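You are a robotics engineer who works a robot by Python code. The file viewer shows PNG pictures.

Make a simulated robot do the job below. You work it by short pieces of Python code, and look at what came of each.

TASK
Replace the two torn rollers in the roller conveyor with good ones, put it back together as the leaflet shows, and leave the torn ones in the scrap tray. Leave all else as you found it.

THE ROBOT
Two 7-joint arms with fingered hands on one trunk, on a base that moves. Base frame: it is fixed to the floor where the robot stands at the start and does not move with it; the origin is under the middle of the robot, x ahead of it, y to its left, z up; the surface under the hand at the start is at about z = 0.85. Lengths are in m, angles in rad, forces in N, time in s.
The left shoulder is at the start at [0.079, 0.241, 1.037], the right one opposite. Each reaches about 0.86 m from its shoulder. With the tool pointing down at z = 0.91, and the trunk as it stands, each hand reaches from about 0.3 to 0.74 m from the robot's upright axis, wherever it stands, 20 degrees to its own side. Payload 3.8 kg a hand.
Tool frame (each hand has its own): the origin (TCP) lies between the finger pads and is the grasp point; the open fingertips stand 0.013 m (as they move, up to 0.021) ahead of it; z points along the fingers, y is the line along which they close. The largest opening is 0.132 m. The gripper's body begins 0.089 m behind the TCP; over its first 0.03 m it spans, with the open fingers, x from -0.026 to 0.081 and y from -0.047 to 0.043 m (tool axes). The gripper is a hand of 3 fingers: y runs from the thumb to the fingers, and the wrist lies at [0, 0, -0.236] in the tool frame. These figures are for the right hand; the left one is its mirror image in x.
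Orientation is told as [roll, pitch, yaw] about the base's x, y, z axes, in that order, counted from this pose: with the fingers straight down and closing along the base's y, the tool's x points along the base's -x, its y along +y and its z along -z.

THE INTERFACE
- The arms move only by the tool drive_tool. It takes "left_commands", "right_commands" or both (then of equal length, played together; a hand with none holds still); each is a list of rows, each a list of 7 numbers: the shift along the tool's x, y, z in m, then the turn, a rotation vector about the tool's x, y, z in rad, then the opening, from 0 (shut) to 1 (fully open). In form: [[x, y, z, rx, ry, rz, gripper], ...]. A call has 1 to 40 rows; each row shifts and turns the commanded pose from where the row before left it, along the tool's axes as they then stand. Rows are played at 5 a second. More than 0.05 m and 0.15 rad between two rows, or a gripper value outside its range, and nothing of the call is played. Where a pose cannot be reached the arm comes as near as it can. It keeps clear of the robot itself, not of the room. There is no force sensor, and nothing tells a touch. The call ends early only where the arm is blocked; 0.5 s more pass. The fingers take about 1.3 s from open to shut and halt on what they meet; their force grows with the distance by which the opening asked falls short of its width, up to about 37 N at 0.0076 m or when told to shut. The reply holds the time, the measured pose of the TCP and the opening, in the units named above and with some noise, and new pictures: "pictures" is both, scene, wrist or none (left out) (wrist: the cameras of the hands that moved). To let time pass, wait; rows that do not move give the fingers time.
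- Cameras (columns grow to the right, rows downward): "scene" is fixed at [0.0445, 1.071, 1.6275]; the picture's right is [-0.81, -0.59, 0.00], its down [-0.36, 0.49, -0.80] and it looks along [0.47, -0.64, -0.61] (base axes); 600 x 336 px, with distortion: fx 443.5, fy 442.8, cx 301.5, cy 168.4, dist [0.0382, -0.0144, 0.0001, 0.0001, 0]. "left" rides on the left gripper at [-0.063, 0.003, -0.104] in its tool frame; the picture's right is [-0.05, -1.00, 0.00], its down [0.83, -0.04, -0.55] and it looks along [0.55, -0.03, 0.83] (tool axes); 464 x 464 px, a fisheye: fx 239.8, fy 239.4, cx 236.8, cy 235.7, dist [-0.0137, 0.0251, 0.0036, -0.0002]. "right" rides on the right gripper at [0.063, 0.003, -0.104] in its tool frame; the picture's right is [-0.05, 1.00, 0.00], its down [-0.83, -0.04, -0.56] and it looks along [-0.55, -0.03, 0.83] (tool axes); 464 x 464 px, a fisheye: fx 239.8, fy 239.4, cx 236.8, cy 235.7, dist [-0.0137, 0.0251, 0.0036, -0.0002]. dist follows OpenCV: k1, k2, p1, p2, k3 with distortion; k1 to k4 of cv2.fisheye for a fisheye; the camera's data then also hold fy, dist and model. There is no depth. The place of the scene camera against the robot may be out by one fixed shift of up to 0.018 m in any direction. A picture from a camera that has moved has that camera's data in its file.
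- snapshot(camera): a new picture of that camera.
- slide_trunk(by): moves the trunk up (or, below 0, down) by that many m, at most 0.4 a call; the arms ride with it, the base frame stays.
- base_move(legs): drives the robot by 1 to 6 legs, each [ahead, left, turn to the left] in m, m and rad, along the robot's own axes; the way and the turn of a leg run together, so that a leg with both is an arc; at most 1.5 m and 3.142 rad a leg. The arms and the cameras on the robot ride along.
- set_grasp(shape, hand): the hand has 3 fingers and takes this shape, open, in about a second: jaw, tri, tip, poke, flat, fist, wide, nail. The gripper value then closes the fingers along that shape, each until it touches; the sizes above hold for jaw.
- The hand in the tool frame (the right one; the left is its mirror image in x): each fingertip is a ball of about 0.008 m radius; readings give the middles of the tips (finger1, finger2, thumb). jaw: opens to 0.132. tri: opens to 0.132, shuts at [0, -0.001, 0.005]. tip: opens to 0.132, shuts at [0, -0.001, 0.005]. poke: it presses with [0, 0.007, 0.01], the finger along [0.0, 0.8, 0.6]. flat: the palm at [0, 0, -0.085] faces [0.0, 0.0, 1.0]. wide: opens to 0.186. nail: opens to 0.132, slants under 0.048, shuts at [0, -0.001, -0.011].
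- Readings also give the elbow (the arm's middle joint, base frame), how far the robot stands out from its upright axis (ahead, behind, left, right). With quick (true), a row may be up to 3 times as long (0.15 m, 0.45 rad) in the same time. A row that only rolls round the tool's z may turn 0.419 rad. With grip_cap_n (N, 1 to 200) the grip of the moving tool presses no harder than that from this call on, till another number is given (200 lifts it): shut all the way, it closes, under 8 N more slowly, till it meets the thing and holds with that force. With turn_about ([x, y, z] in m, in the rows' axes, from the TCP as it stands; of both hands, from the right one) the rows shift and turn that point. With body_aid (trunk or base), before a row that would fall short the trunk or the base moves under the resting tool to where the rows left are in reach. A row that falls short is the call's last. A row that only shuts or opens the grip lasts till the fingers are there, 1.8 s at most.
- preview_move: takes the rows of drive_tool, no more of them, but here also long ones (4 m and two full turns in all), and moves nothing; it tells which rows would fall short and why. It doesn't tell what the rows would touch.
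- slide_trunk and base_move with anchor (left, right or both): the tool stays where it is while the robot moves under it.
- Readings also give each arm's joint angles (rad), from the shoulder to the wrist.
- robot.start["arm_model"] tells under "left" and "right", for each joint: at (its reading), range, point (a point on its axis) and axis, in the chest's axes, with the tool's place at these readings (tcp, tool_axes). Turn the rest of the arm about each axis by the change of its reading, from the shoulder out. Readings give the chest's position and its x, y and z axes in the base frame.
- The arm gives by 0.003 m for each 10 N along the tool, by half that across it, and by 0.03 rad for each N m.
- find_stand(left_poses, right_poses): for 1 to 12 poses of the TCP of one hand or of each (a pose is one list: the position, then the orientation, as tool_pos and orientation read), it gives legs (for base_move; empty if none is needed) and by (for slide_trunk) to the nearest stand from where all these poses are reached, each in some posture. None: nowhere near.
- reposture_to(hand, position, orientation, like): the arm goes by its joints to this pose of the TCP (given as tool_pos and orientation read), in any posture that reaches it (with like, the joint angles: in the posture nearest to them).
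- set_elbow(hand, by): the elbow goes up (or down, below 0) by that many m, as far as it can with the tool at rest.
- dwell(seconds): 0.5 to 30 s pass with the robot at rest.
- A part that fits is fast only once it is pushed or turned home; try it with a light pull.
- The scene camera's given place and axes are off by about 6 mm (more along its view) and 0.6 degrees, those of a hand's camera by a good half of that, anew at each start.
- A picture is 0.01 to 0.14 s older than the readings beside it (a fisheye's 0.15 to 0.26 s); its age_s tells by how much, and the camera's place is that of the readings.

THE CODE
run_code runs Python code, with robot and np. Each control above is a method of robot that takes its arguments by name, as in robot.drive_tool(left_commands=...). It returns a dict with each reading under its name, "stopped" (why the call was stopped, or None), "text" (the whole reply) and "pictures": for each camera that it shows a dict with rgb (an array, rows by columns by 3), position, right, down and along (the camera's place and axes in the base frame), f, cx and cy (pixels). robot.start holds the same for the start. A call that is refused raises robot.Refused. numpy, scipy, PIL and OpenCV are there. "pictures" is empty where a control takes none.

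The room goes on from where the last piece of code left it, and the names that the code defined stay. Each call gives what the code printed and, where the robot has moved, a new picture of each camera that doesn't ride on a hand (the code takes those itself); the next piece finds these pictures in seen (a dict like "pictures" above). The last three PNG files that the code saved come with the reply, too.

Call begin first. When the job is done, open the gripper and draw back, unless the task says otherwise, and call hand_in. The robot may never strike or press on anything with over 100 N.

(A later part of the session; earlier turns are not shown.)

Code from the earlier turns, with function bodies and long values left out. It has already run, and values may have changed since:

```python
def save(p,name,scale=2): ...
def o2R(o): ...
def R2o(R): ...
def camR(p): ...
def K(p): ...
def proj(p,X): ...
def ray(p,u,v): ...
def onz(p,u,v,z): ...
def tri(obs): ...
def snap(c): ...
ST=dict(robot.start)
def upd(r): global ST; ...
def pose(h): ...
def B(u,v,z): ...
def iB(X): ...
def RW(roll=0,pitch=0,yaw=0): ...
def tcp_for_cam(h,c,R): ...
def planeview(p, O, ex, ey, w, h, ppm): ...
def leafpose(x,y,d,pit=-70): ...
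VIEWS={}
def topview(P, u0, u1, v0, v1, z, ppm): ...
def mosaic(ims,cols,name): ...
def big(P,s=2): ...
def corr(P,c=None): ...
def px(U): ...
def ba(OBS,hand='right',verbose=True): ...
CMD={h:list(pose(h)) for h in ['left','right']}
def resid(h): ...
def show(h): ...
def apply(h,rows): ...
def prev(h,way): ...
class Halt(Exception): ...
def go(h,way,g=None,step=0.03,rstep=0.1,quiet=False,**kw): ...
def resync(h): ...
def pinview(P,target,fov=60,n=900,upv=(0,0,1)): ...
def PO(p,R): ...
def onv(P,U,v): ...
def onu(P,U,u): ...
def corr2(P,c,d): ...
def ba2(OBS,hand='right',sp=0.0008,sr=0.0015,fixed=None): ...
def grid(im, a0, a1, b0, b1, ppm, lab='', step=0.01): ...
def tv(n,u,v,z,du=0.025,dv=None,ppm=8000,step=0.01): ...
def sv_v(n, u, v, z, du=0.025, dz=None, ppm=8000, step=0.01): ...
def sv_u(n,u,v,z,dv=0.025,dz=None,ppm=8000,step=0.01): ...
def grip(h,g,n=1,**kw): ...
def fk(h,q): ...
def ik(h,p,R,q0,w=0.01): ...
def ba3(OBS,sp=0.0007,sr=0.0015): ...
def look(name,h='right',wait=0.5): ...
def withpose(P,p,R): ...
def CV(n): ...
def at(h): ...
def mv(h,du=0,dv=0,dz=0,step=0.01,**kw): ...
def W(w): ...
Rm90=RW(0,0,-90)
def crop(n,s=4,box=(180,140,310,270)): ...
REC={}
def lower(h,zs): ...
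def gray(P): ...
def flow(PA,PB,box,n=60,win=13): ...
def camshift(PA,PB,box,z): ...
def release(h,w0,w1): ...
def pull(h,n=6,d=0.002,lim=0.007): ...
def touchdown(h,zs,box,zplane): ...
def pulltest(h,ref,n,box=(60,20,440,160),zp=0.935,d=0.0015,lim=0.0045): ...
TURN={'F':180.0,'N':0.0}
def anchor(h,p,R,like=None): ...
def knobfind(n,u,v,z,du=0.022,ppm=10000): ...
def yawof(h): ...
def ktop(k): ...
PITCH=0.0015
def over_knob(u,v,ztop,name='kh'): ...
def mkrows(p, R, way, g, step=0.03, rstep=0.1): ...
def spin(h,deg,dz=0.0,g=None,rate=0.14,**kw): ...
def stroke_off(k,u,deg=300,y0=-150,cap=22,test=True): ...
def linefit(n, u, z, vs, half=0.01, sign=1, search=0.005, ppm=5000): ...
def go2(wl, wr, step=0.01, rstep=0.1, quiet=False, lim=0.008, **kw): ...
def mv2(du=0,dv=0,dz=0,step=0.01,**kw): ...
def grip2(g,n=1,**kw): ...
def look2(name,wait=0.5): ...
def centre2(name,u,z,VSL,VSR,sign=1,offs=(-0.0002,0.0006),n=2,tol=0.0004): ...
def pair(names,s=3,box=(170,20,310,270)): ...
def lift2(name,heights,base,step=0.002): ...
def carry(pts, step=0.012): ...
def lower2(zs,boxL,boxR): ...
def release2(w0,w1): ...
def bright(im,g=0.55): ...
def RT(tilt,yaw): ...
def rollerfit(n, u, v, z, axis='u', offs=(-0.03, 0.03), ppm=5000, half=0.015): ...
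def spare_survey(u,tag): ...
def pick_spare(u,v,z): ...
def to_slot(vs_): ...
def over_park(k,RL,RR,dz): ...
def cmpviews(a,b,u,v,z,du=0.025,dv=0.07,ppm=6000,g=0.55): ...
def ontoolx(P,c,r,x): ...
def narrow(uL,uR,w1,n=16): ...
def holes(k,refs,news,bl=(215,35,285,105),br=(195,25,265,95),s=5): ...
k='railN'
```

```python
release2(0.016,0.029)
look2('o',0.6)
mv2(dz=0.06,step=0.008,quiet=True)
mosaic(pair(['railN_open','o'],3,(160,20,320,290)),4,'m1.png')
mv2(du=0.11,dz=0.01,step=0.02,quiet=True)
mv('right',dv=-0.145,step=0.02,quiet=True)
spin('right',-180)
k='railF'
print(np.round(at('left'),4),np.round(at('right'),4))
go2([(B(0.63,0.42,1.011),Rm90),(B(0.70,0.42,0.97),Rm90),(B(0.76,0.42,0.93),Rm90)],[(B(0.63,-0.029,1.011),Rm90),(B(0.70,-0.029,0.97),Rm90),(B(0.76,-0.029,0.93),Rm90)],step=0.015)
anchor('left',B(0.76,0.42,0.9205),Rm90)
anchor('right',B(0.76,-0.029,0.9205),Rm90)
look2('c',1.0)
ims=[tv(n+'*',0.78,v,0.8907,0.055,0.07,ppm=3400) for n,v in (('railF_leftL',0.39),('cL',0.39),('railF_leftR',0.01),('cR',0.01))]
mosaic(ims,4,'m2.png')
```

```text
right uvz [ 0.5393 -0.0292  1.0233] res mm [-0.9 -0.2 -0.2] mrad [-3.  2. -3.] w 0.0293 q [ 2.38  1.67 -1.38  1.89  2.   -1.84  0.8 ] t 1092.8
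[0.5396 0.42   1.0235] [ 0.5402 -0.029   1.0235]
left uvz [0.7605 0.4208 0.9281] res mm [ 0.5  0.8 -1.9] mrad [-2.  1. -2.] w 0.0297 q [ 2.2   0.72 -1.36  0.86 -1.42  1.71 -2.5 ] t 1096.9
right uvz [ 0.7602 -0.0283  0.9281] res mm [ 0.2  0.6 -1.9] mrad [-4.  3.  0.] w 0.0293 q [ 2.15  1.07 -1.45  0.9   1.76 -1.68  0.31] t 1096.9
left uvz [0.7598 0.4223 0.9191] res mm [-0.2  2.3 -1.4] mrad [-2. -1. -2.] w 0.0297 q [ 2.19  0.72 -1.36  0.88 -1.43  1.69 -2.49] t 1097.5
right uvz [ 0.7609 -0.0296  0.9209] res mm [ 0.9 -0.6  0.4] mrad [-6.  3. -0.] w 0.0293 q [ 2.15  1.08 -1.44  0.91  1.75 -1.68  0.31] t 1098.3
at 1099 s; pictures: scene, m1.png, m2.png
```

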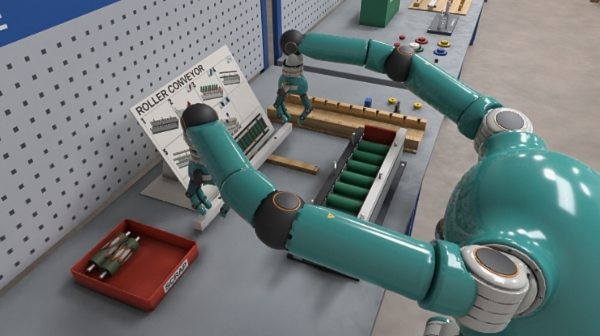

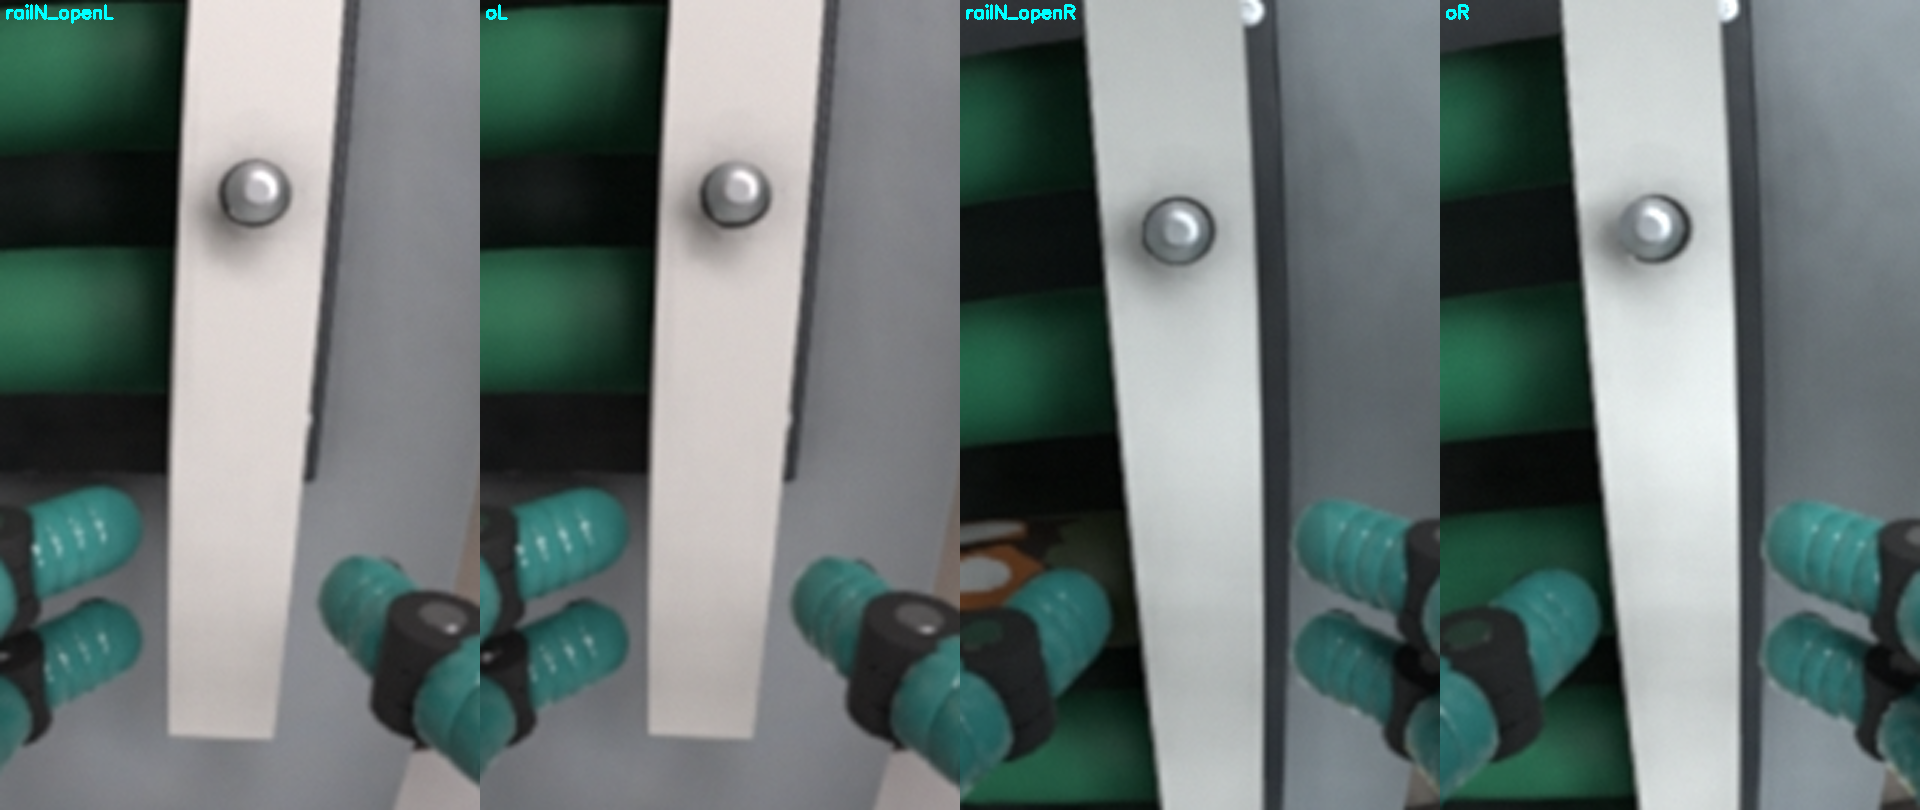

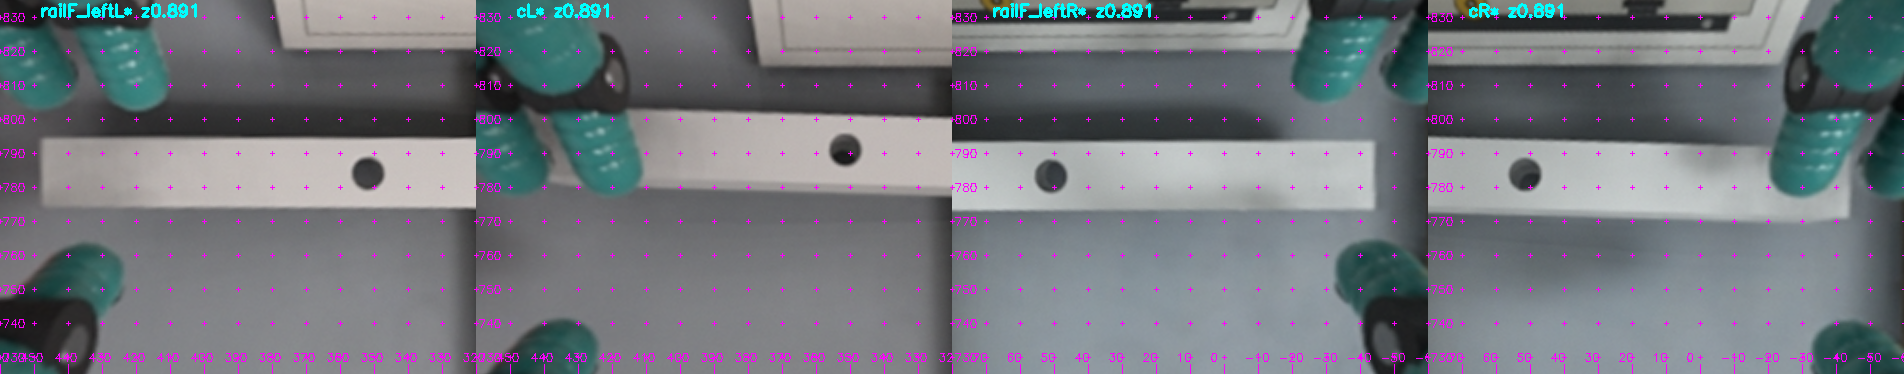

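```python
go2([(B(0.752,0.42,0.92),None)],[(B(0.7435,-0.029,0.92),None)],step=0.01,quiet=True)
grip2(W(0.11),n=3)
go2([(B(0.752,0.42,0.907),None)],[(B(0.7435,-0.029,0.907),None)],step=0.006,quiet=True)
look2('c',0.6)
ims=[tv(n+'*',0.79,v,0.8907,0.055,0.07,ppm=5000) for n,v in (('cL',0.39),('cR',0.01))]
mosaic(ims,2,'m2.png')
for h,n in (('left','cL'),('right','cR')):
    P=VIEWS[n]; print(h,[np.round(iB(CMD[h][0]+CMD[h][1]@t),4).tolist() for t in P['tips']])
mosaic([bright(crop(n,2,(0,20,464,400)),0.8) for n in ('cL','cR')],2,'m1.png')
```

```text
left w 0.1101 tips [[-11.9, 63.8, 5.2], [11.9, 62.8, 5.5], [0.2, -64.6, 4.4]]
right w 0.1102 tips [[12.0, 62.3, 5.1], [-11.9, 62.9, 6.0], [-0.2, -64.2, 5.2]]
left [[0.8158, 0.4081, 0.9018], [0.8148, 0.4319, 0.9015], [0.6874, 0.4202, 0.9026]]
right [[0.8058, -0.017, 0.9019], [0.8064, -0.0409, 0.901], [0.6793, -0.0292, 0.9018]]
at 1103 s; pictures: scene, m2.png, m1.png
```

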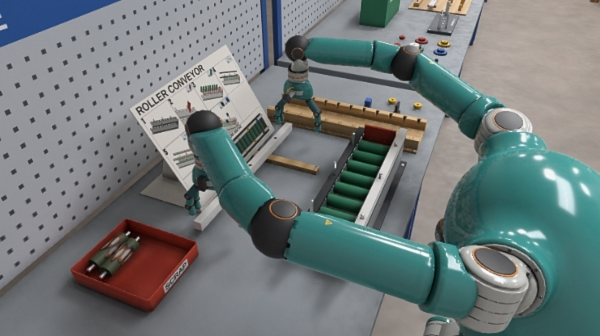

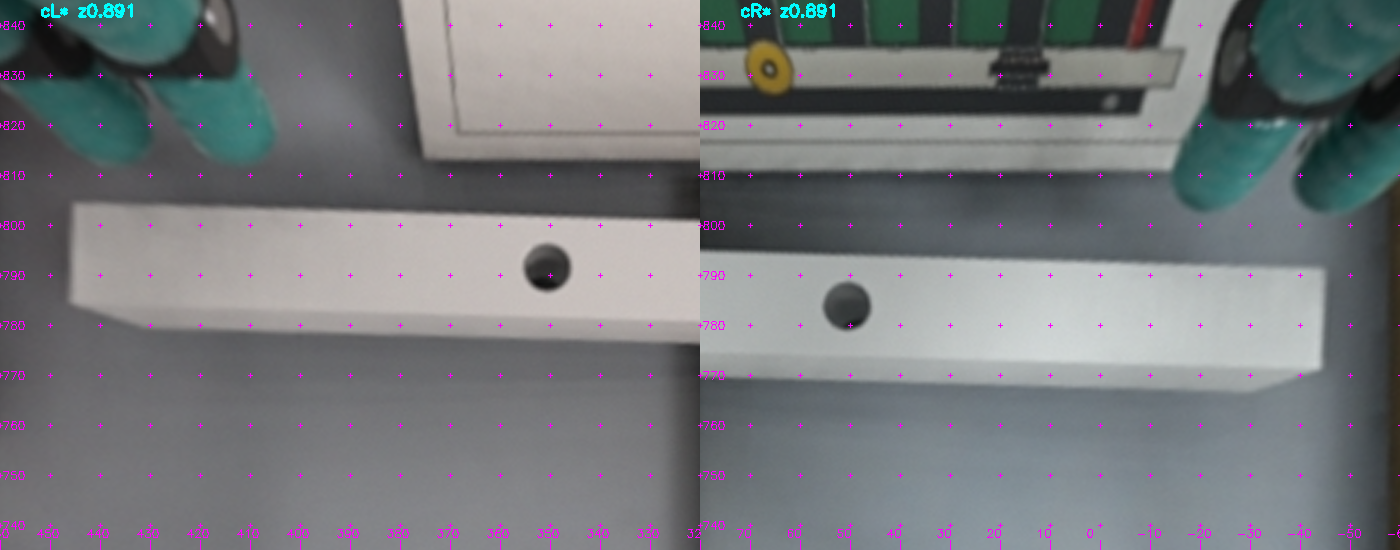

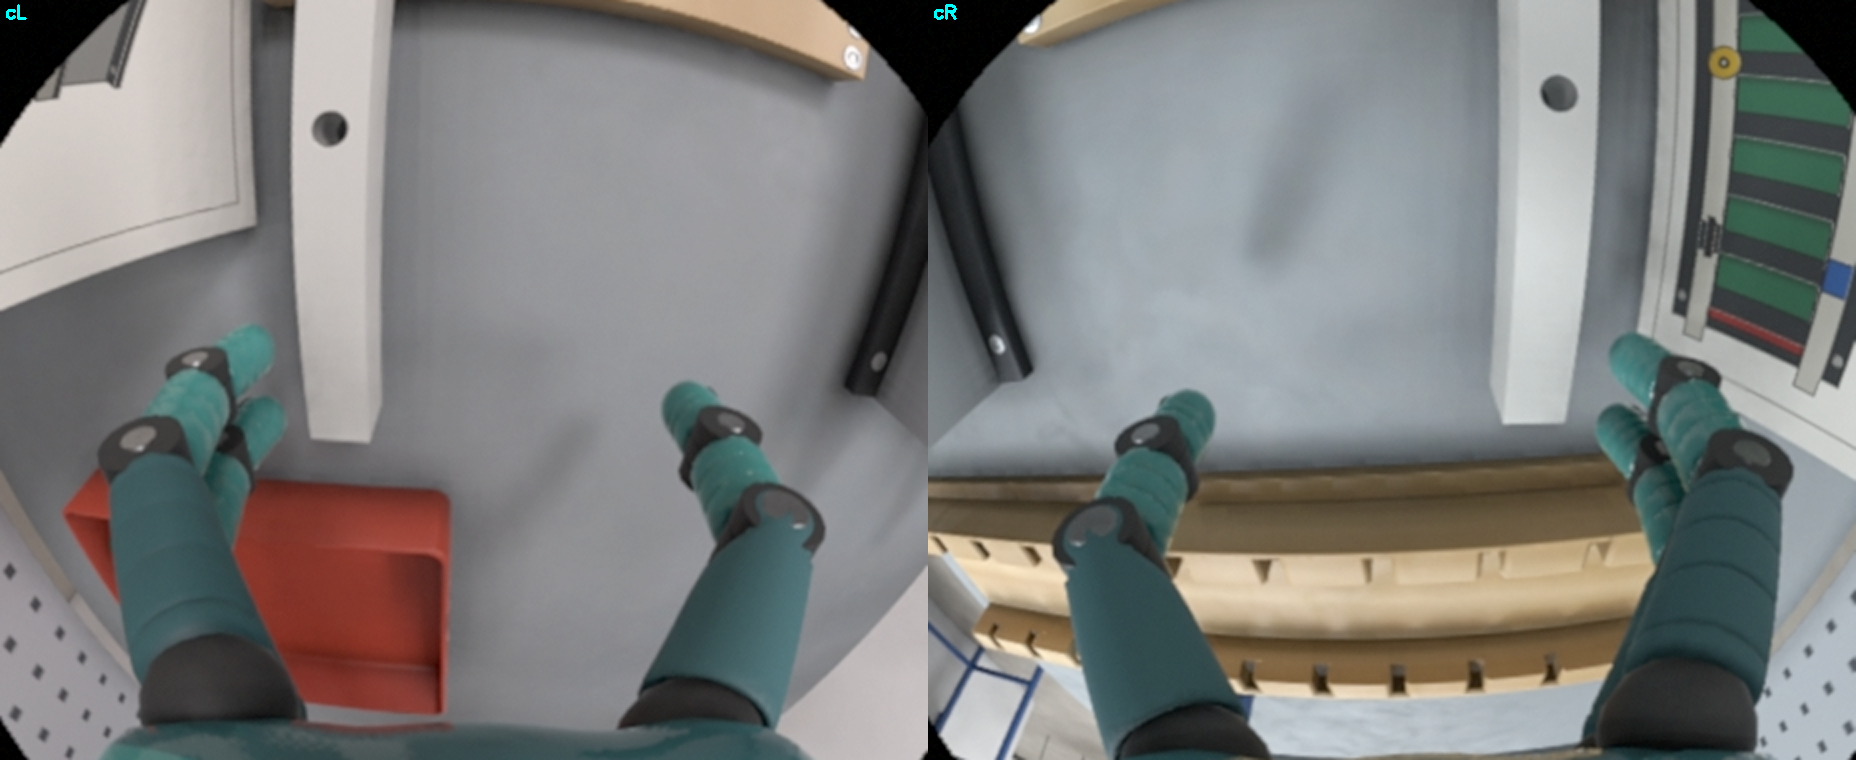

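```python
go2([(B(0.752,0.42,0.8855),None)],[(B(0.7435,-0.029,0.8855),None)],step=0.004,quiet=True)
go2([(B(0.735,0.42,0.8855),None),(B(0.727,0.42,0.8855),None)],[(B(0.7367,-0.029,0.8855),None),(B(0.7287,-0.029,0.8855),None)],step=0.002,quiet=True)
narrow(0.7675,0.7692,0.028,20)
look2('c',0.6); show('left'); show('right')
mosaic(pair(['railF_rel','c'],3,(160,20,320,290)),4,'m1.png')
```

```text
None
left uvz [0.7675 0.4201 0.8861] res mm [0.  0.1 0.6] mrad [-2. -1. -2.] w 0.028 q [ 2.14  0.7  -1.38  0.86 -1.44  1.64 -2.51] t 1113.2
right uvz [ 0.7696 -0.0286  0.8862] res mm [0.4 0.4 0.7] mrad [-4.  3. -0.] w 0.0274 q [ 2.07  1.04 -1.41  0.87  1.72 -1.63  0.3 ] t 1113.2
at 1113 s; pictures: scene, m1.png
```

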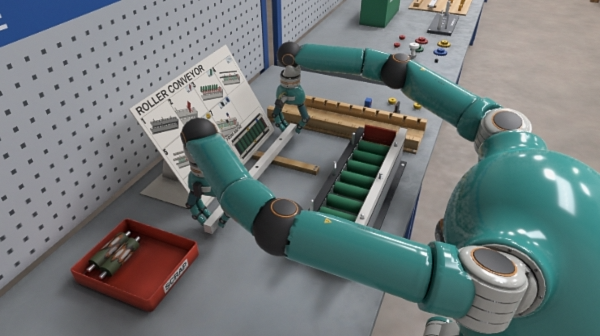

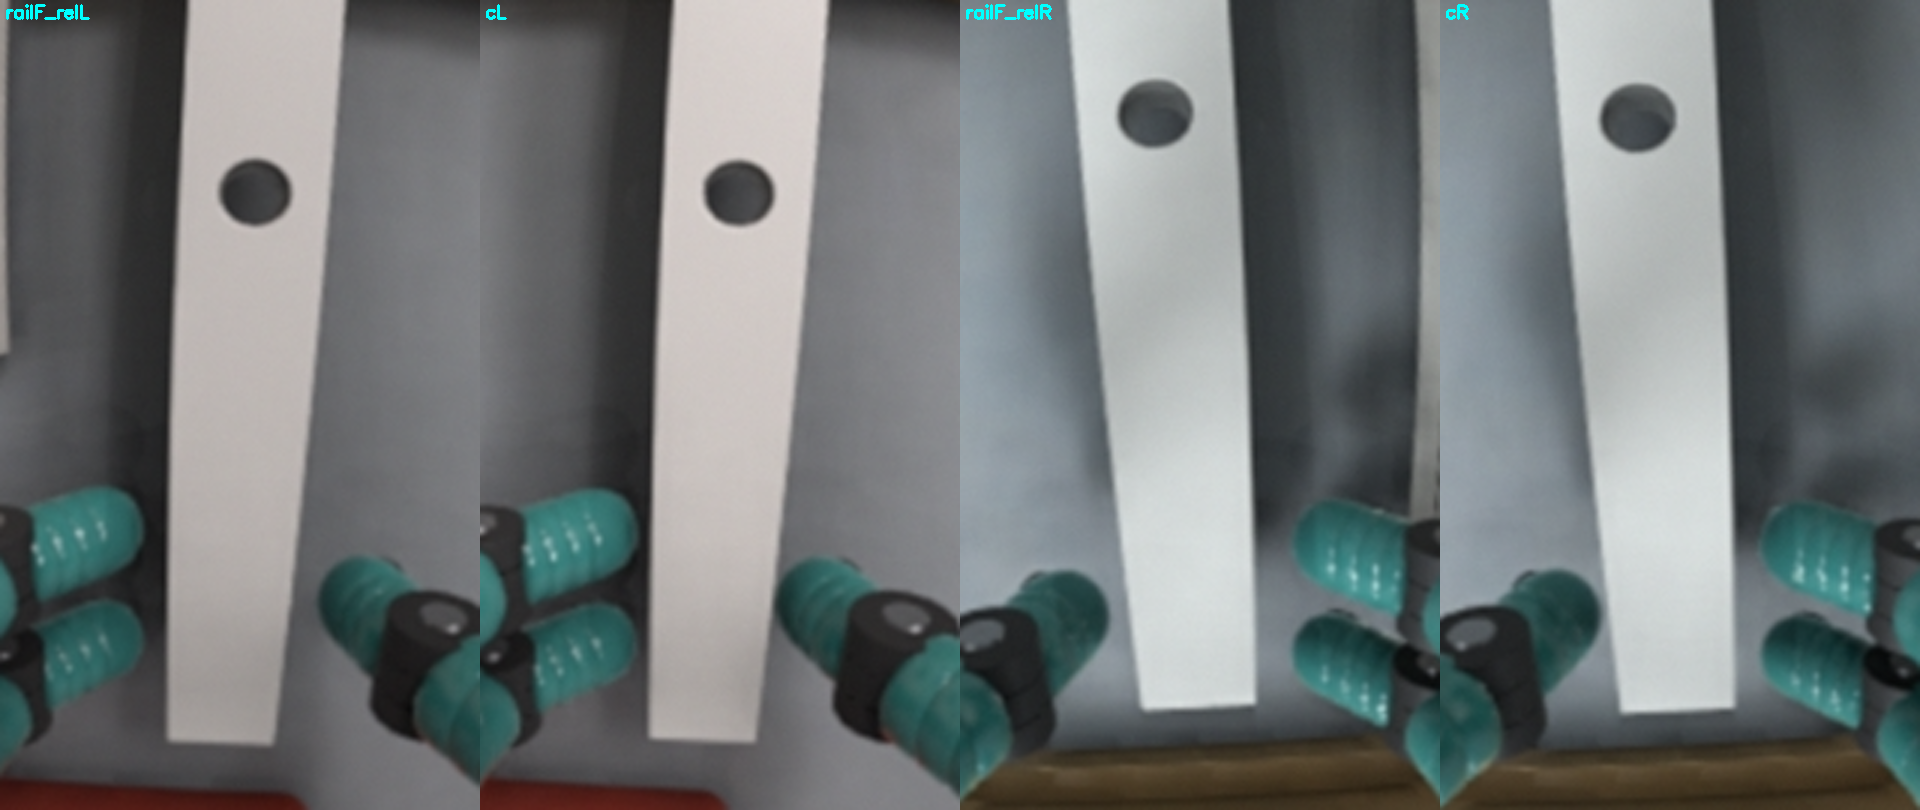

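```python
grip2(0,grip_cap_n=12)
look2('g',0.6)
mv2(dz=0.015,step=0.004)
look2('g2',0.6)
mosaic(pair(['railF_closed','g','g2'],2,(160,20,320,290)),6,'m1.png')
```

```text
left w 0.0173 tips [[-12.5, 14.3, 5.4], [11.7, 15.2, 5.2], [-0.4, -17.2, 3.8]]
right w 0.0156 tips [[11.5, 15.6, 5.1], [-12.2, 15.9, 5.5], [0.2, -15.5, 3.4]]
left uvz [0.7677 0.4199 0.9005] res mm [ 0.2 -0.1 -0. ] mrad [-2. -1. -2.] w 0.017 q [ 2.17  0.7  -1.37  0.84 -1.44  1.66 -2.52] t 1116.3
right uvz [ 0.7689 -0.0309  0.8996] res mm [-0.3 -1.9 -0.9] mrad [-4.  3. -0.] w 0.0156 q [ 2.09  1.03 -1.4   0.85  1.71 -1.66  0.29] t 1116.3
at 1117 s; pictures: scene, m1.png
```

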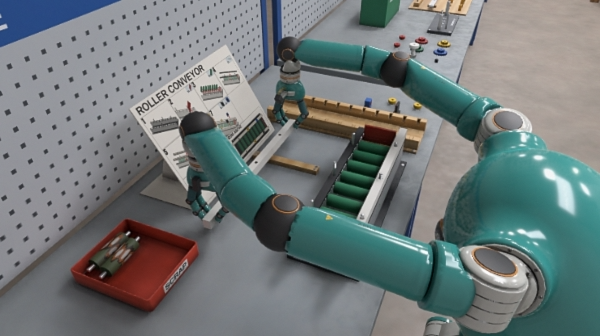

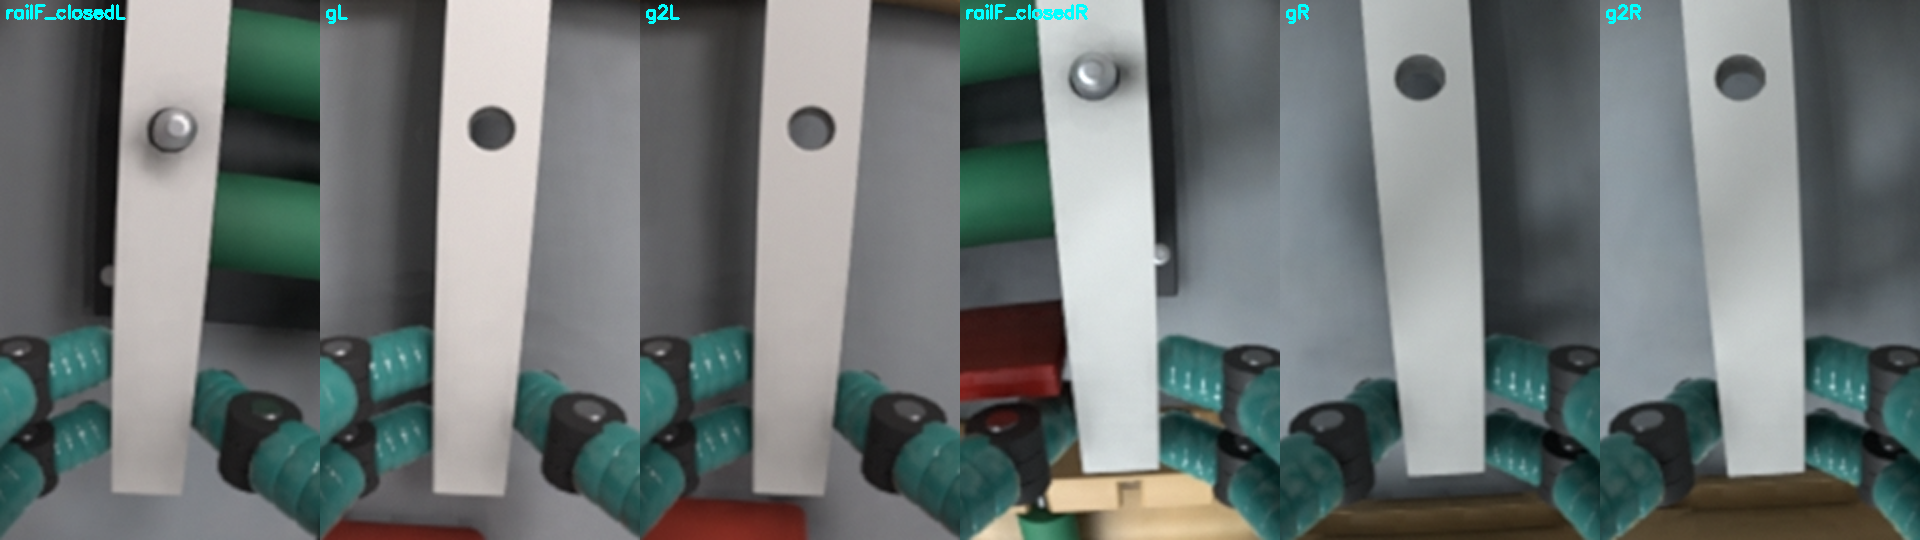

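```python
carry([(0.75,0.93),(0.70,0.97),(0.63,1.013),(0.5463,1.013)],step=0.012)
k='railF'
lift2('n',[48,44],REC[k],step=0.003)
holes(k,[36,42,48],['n48','n44'],bl=(210,50,280,120),br=(195,25,265,95))
```

```text
left uvz [0.544  0.4197 1.0131] res mm [-1.5 -0.3  0.1] mrad [-2. -1. -2.] w 0.017 q [ 2.31  1.15 -1.21  1.88 -1.14  1.77 -1.83] t 1123.3
right uvz [ 0.5468 -0.0292  1.0123] res mm [-0.4 -0.2 -0.7] mrad [2. 0. 1.] w 0.0156 q [ 2.24  1.66 -1.26  1.88  1.98 -1.83  0.79] t 1123.3
48 [array([-2.5,  0.3,  0.7]), array([-0.3, -0.2, -0. ])] [0.017, 0.0156]
44 [array([-0.7, -1.3, -0.4]), array([ 0.1,  0.7, -0.8])] [0.017, 0.0156]
at 1126 s; pictures: scene, m1.png
```

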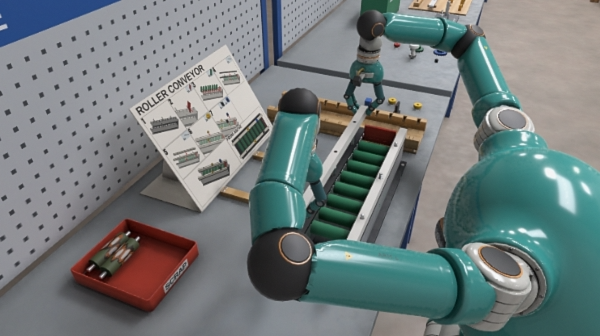

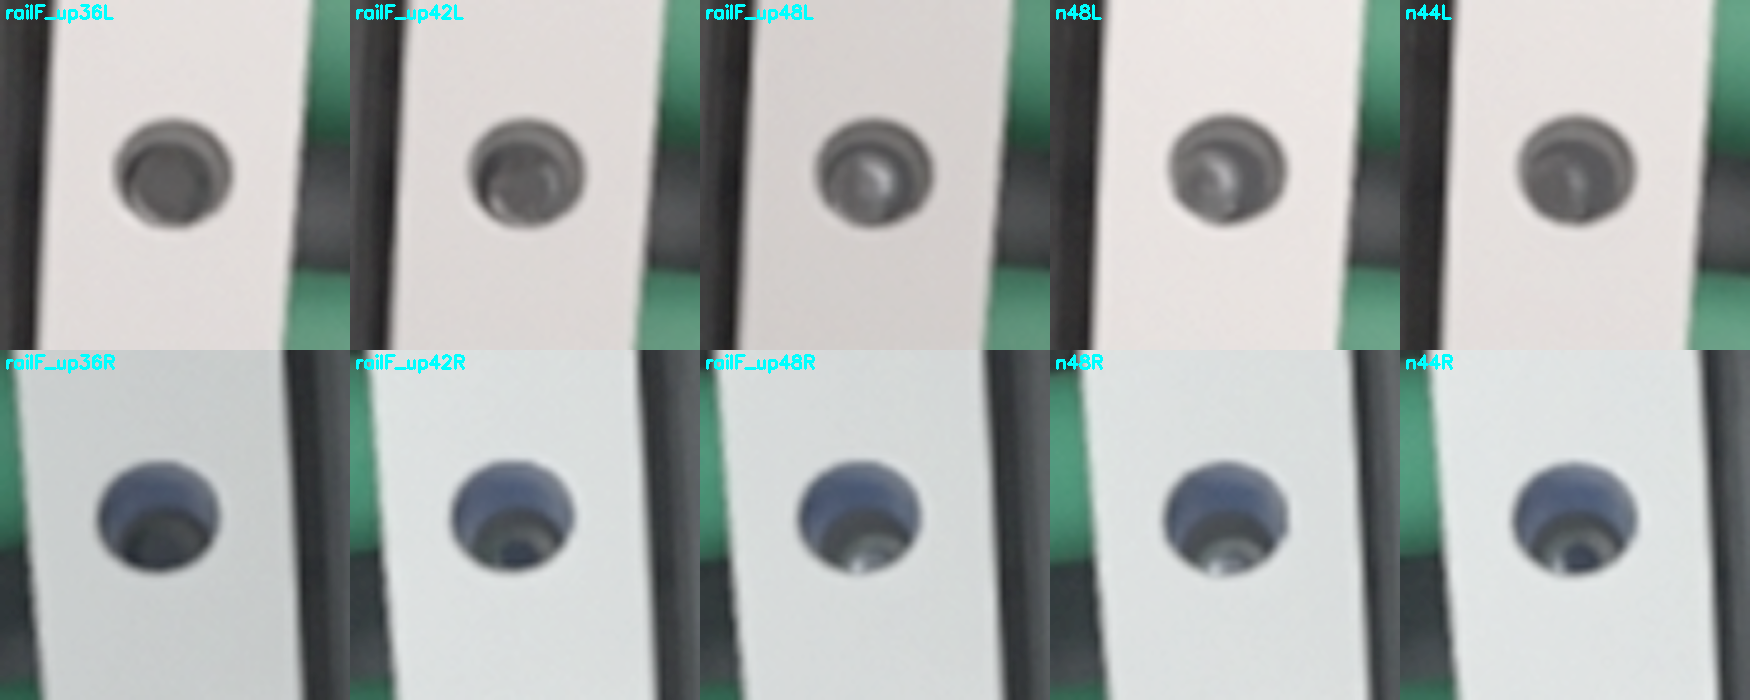

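```python
S={'L':np.array(REC[k]['L'])+[0.0013,0,0],'R':np.array(REC[k]['R'])+[-0.0007,0,0]}
lift2('n',[46,42],S,step=0.002)
holes(k,[36,42,48],['n46','n42'],bl=(210,50,280,120),br=(195,25,265,95))
```

```text
46 [array([-0.8,  0.9,  0.3]), array([-1.2,  0.6, -0. ])] [0.017, 0.0156]
42 [array([-0.2,  1. , -0.2]), array([-0.9, -0.3, -0.5])] [0.0169, 0.0158]
at 1129 s; pictures: scene, m1.png
```

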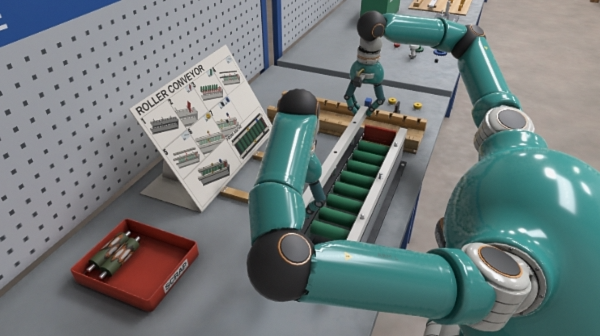

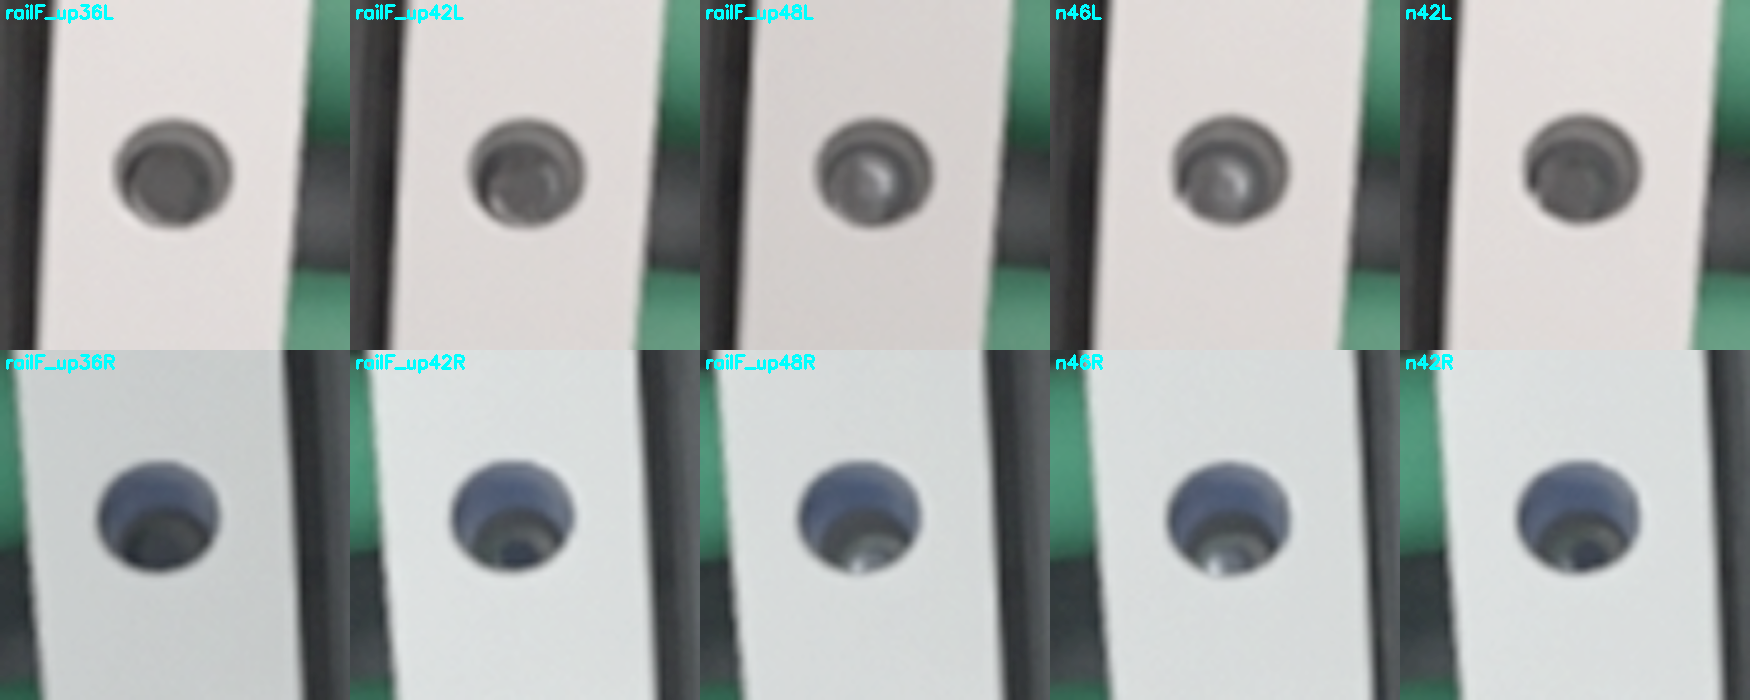

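```python
ok=lift2('n',[38,34,30,24],S,step=0.002)
holes(k,[30,24],['n34','n30','n24'],bl=(210,50,280,120),br=(195,25,265,95))
```

```text
38 [array([-0.9,  0.1, -0. ]), array([-0.1,  0.7,  0.5])] [0.0169, 0.0158]
34 [array([ 0.4, -0.2, -0. ]), array([-0.6,  1. , -1.1])] [0.0169, 0.0158]
30 [array([-1. , -0.5,  0.4]), array([ 0.5, -0.2, -1.5])] [0.0169, 0.0158]
24 [array([ 0.7,  0.2, -0.5]), array([-0.4, -0.1, -0.7])] [0.0169, 0.0158]
at 1134 s; pictures: scene, m1.png
```

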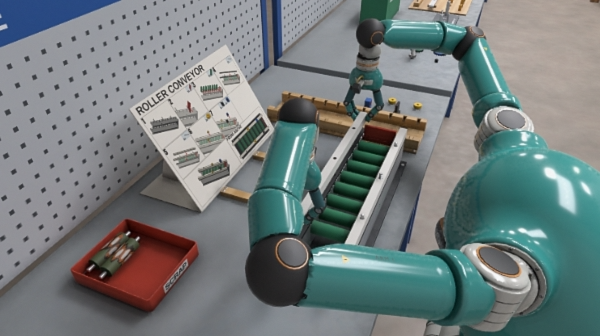

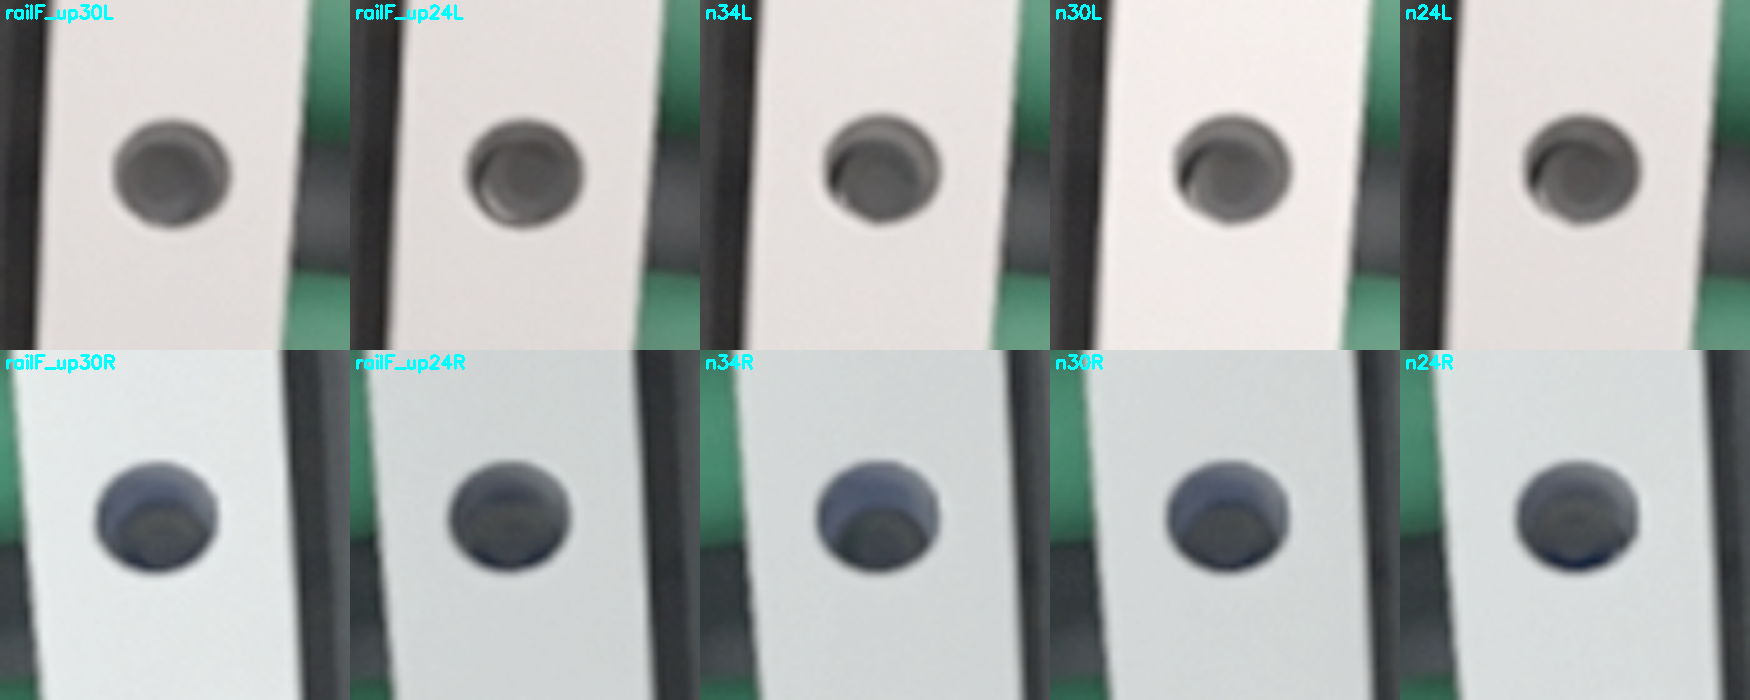

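```python
S['L'][0]-=0.0005
ok=lift2('n',[18,12,6,2,0],S,step=0.002)
mosaic(pair(['railF_closed','n0','n12'],2,(160,20,320,290)),6,'m1.png')
```

```text
18 [array([1.5, 0.2, 0.3]), array([ 1. ,  0.6, -0.3])] [0.0169, 0.0158]
12 [array([-1.1, -0.5,  0.2]), array([-0.1, -0.4,  1.1])] [0.0169, 0.0158]
6 [array([-0. ,  1.1,  1.4]), array([-0.1,  0.9,  1. ])] [0.0169, 0.0158]
2 [array([-0.6,  1.4, -0.1]), array([-0.3, -0.7, -0.5])] [0.0171, 0.0158]
0 [array([-0.5, -0. ,  0.9]), array([ 1. ,  0.2, -1.6])] [0.0171, 0.0158]
at 1141 s; pictures: scene, m1.png
```

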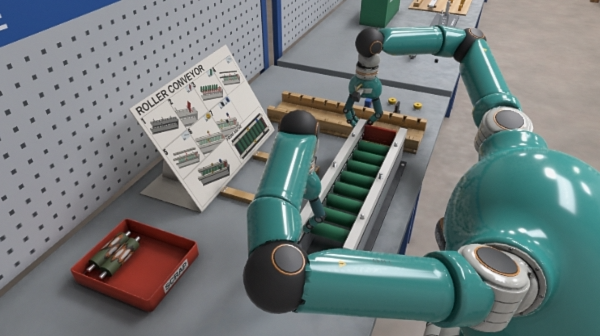

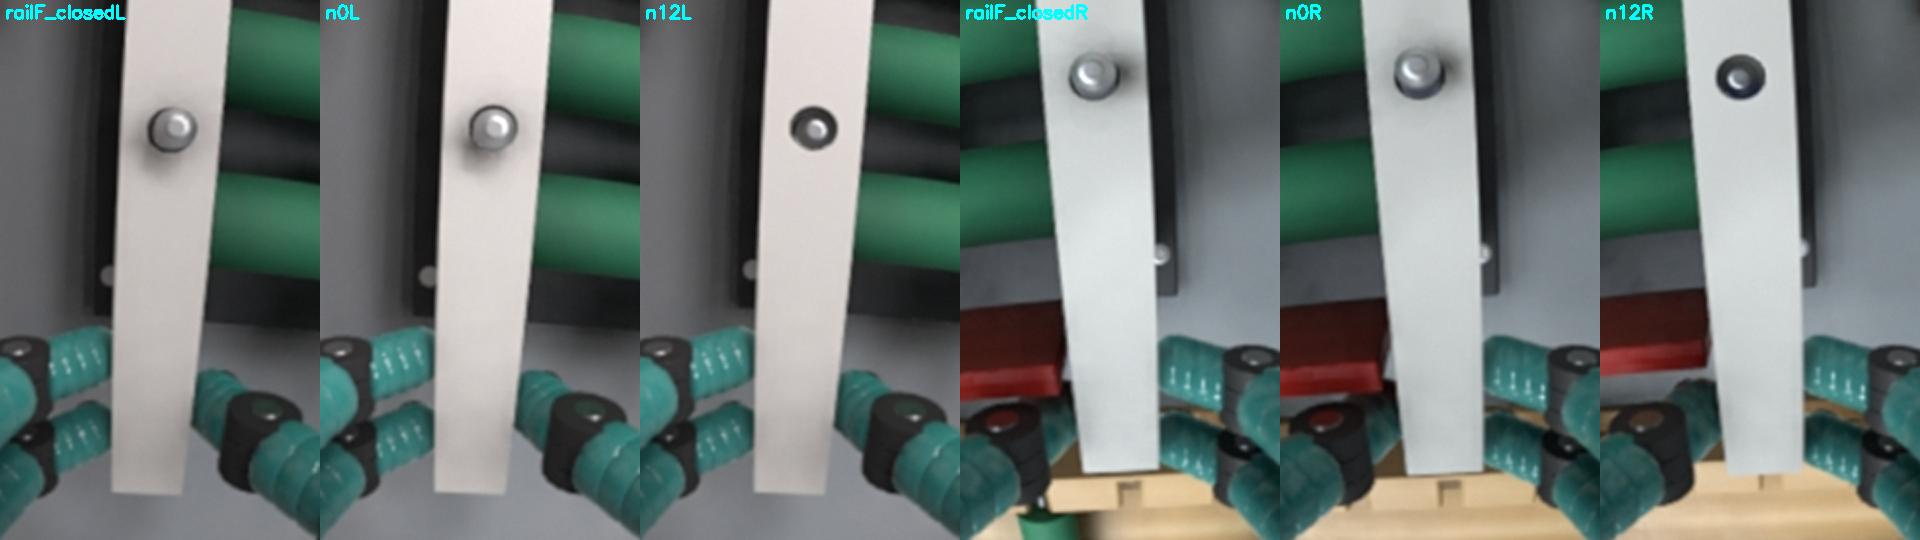

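```python
mv2(dz=-0.0004,step=0.001,quiet=True)
release2(0.016,0.029)
look2('o',0.6)
mv2(dz=0.07,step=0.008,quiet=True)
mosaic(pair(['railF_open','o'],3,(160,20,320,290)),4,'m1.png')
go('left',[(B(0.487,0.52,1.05),RW(0,40,90))],step=0.02,quiet=True) if False else None
for n in ['ob','ob0','ob12','ob40','ob_railF0','knobF_open','knobF_closed','knobF_up12','knobF_up40','knobF_down','knobF_rel','knobF_left','knobN_up','knobN_up2','knobN_down','knobN_rel','knobN_left']:
    P=VIEWS[n]; print(n,P['hand'],np.round(iB(P['cmd'][0]),4),np.round(np.degrees(R2o(P['cmd'][1])),1), np.round(P['tips'][0][1]*1000,1))
print(TURN,PITCH)
print(np.round(ST['left_joint angles'],2)); print([ (j['range']) for j in robot.start['arm_model']['left']['joints']] if 'joints' in robot.start['arm_model']['left'] else robot.start['arm_model']['left'].keys())
```

```text
ob left [0.487 0.51  0.975] [ -0.   55.  102.8] 74.2
ob0 left [0.487 0.38  0.997] [ -0.   60.  102.8] 74.2
ob12 left [0.487 0.38  0.997] [ -0.   60.  102.8] 74.2
ob40 left [0.487 0.38  0.997] [ -0.   60.  102.8] 74.2
ob_railF0 left [0.487 0.51  0.975] [ -0.   55.  102.8] 74.2
knobF_open right [0.5451 0.2012 0.9803] [  0.    0.  -77.2] 30.2
knobF_closed right [0.5451 0.2012 0.9803] [  0.    0.  -77.2] 17.1
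knobF_up12 right [0.5451 0.2012 0.9923] [  0.    0.  -77.2] 17.1
knobF_up40 right [0.5451 0.2012 1.0203] [  0.    0.  -77.2] 15.2
knobF_down right [ 0.53   -0.37    0.8656] [  0.    0.  -77.2] 15.2
knobF_rel right [ 0.53   -0.37    0.8656] [  0.    0.  -77.2] 30.2
knobF_left right [ 0.53   -0.37    0.9156] [  0.    0.  -77.2] 30.2
knobN_up right [0.43   0.2021 1.0188] [  0.    0.  162.8] 16.4
knobN_up2 right [0.43   0.2021 1.0188] [  0.    0.  -77.2] 16.3
knobN_down right [ 0.44   -0.37    0.8645] [  0.    0.  -77.2] 16.4
knobN_rel right [ 0.44   -0.37    0.8645] [  0.    0.  -77.2] 29.3
knobN_left right [ 0.44   -0.37    0.9245] [  0.    0.  -77.2] 29.3
{'F': 1680.0, 'N': 1500.0} 0.0015
[ 2.33  1.14 -1.2   1.85 -1.12  1.8  -1.83]
dict_keys(['at', 'range', 'point', 'axis', 'slides', 'tcp', 'tool_axes'])
at 1146 s; pictures: scene, m1.png
```

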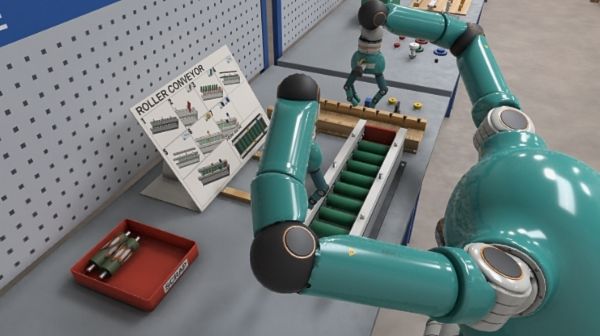

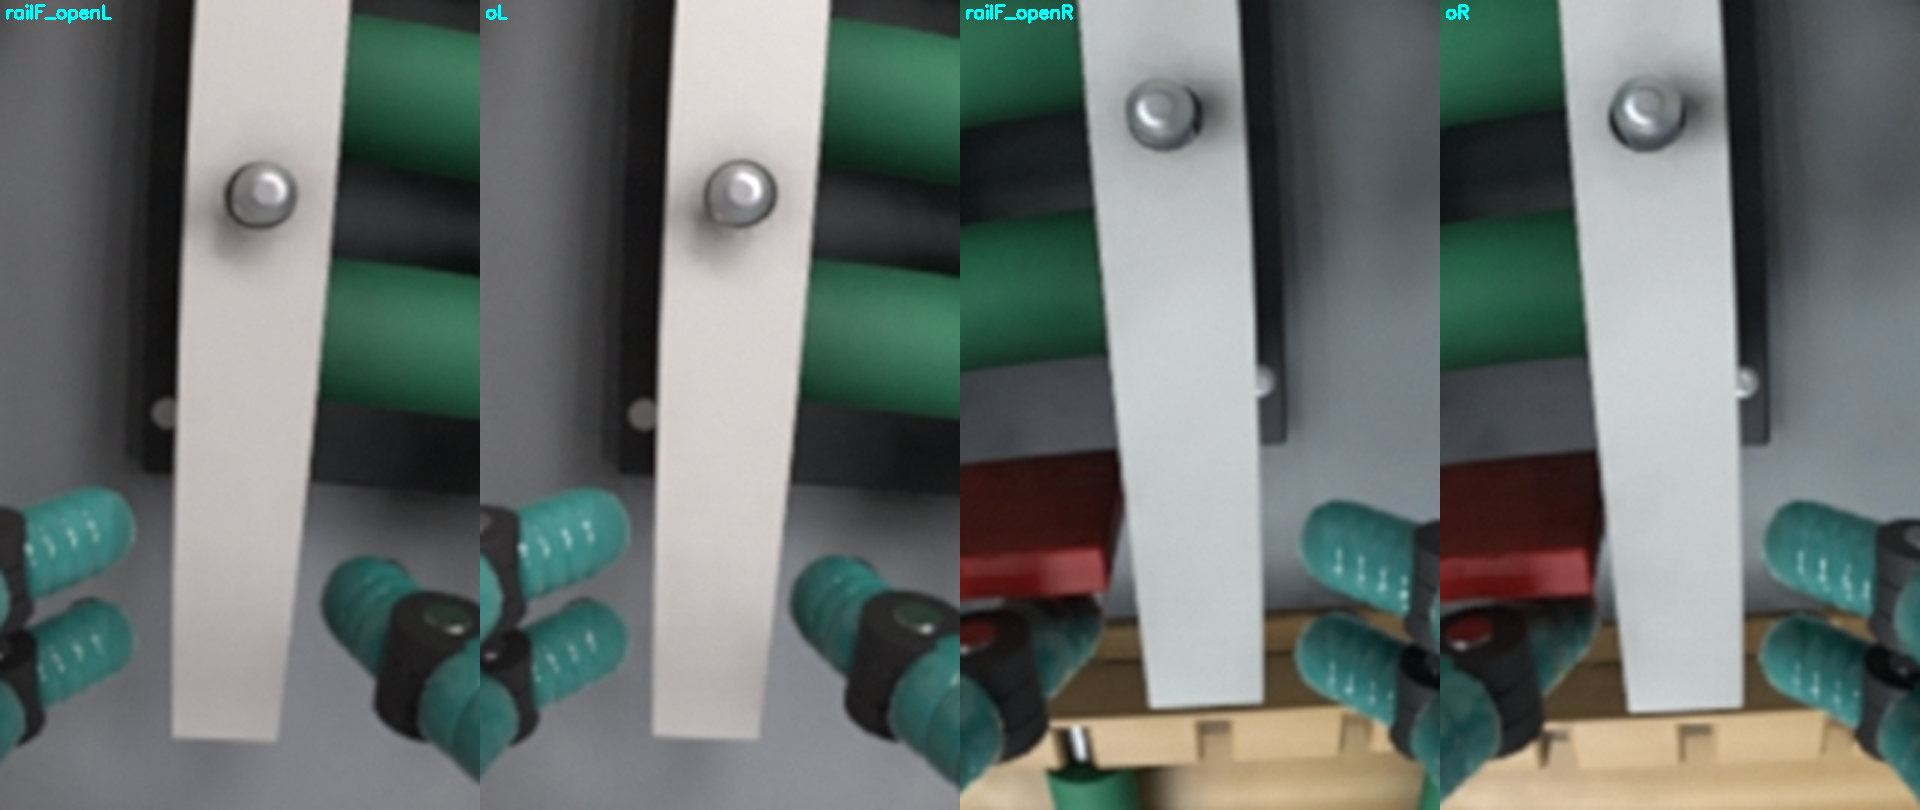

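```python
go('left',[(B(0.51,0.52,1.05),None)],step=0.02,quiet=True)
way=[(B(0.51,0.52,1.05),RW(0,0,0)),(B(0.50,0.52,1.05),RW(0,0,90)),(B(0.487,0.52,1.05),RW(0,40,90))]
print(prev('left',way))
```

```text
every row is in reach
{'stopped': None, 'text': 'every row is in reach\nleft fingertips at the last pose, as now bent (base frame): [[0.337, 0.616, 1.038], [0.341, 0.597, 1.053], [0.383, 0.618, 1.047]]', 'every row is in reach': '', 'left fingertips at the last pose, as now bent (base frame)': [[0.337, 0.616, 1.038], [0.341, 0.597, 1.053], [0.383, 0.618, 1.047]], 'pictures': {}}
at 1148 s; pictures: scene
```

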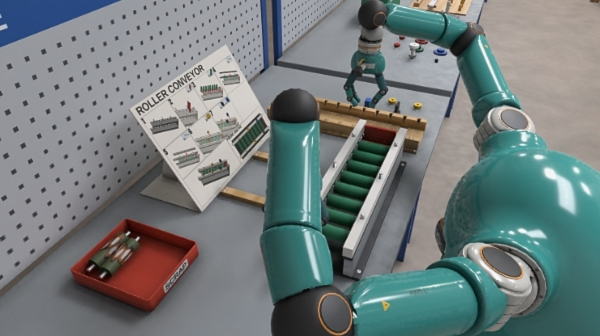

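```python
go('left',way,g=1.0,step=0.02,rstep=0.12,quiet=True)
go('left',[(B(0.487,0.45,1.02),RW(0,60,90)),(B(0.487,0.38,0.997),RW(0,60,90))],step=0.015)
look('ob1','left',0.8)
go('right',[(B(0.50,-0.20,1.03),Rm90),(B(0.44,-0.37,1.0),Rm90),(B(0.44,-0.37,0.94),Rm90)],g=W(0.045),step=0.02,quiet=True)
anchor('right',B(0.44,-0.37,0.9245),Rm90)
look('c','right',1.0)
mosaic([crop('ob40',3,(80,100,400,300)),crop('ob1',3,(80,100,400,300))],2,'m1.png')
mosaic([crop('knobN_left',3,(130,80,350,300)),crop('c',3,(130,80,350,300))],2,'m2.png')
print(knobfind('knobN_left*',0.44,-0.37,0.864),knobfind('c*',0.44,-0.37,0.864))
```

```text
left uvz [0.4861 0.38   0.9974] res mm [-0.9  0.   0.4] mrad [-5. -1.  1.] w 0.1323 q [ 2.32  1.75 -1.7   2.31 -0.44  0.65  0.49] t 1158.0
right uvz [ 0.4399 -0.3698  0.9252] res mm [-0.1  0.2  0.7] mrad [ 3.  4. -1.] w 0.0433 q [ 2.    2.18 -1.57  1.42  1.85 -1.61 -0.32] t 1164.3
(array([ 0.4398, -0.3711]), np.float64(0.0074754587563858775)) (array([ 0.4419, -0.3705]), np.float64(0.007358728004049781))
at 1165 s; pictures: scene, m1.png, m2.png
```

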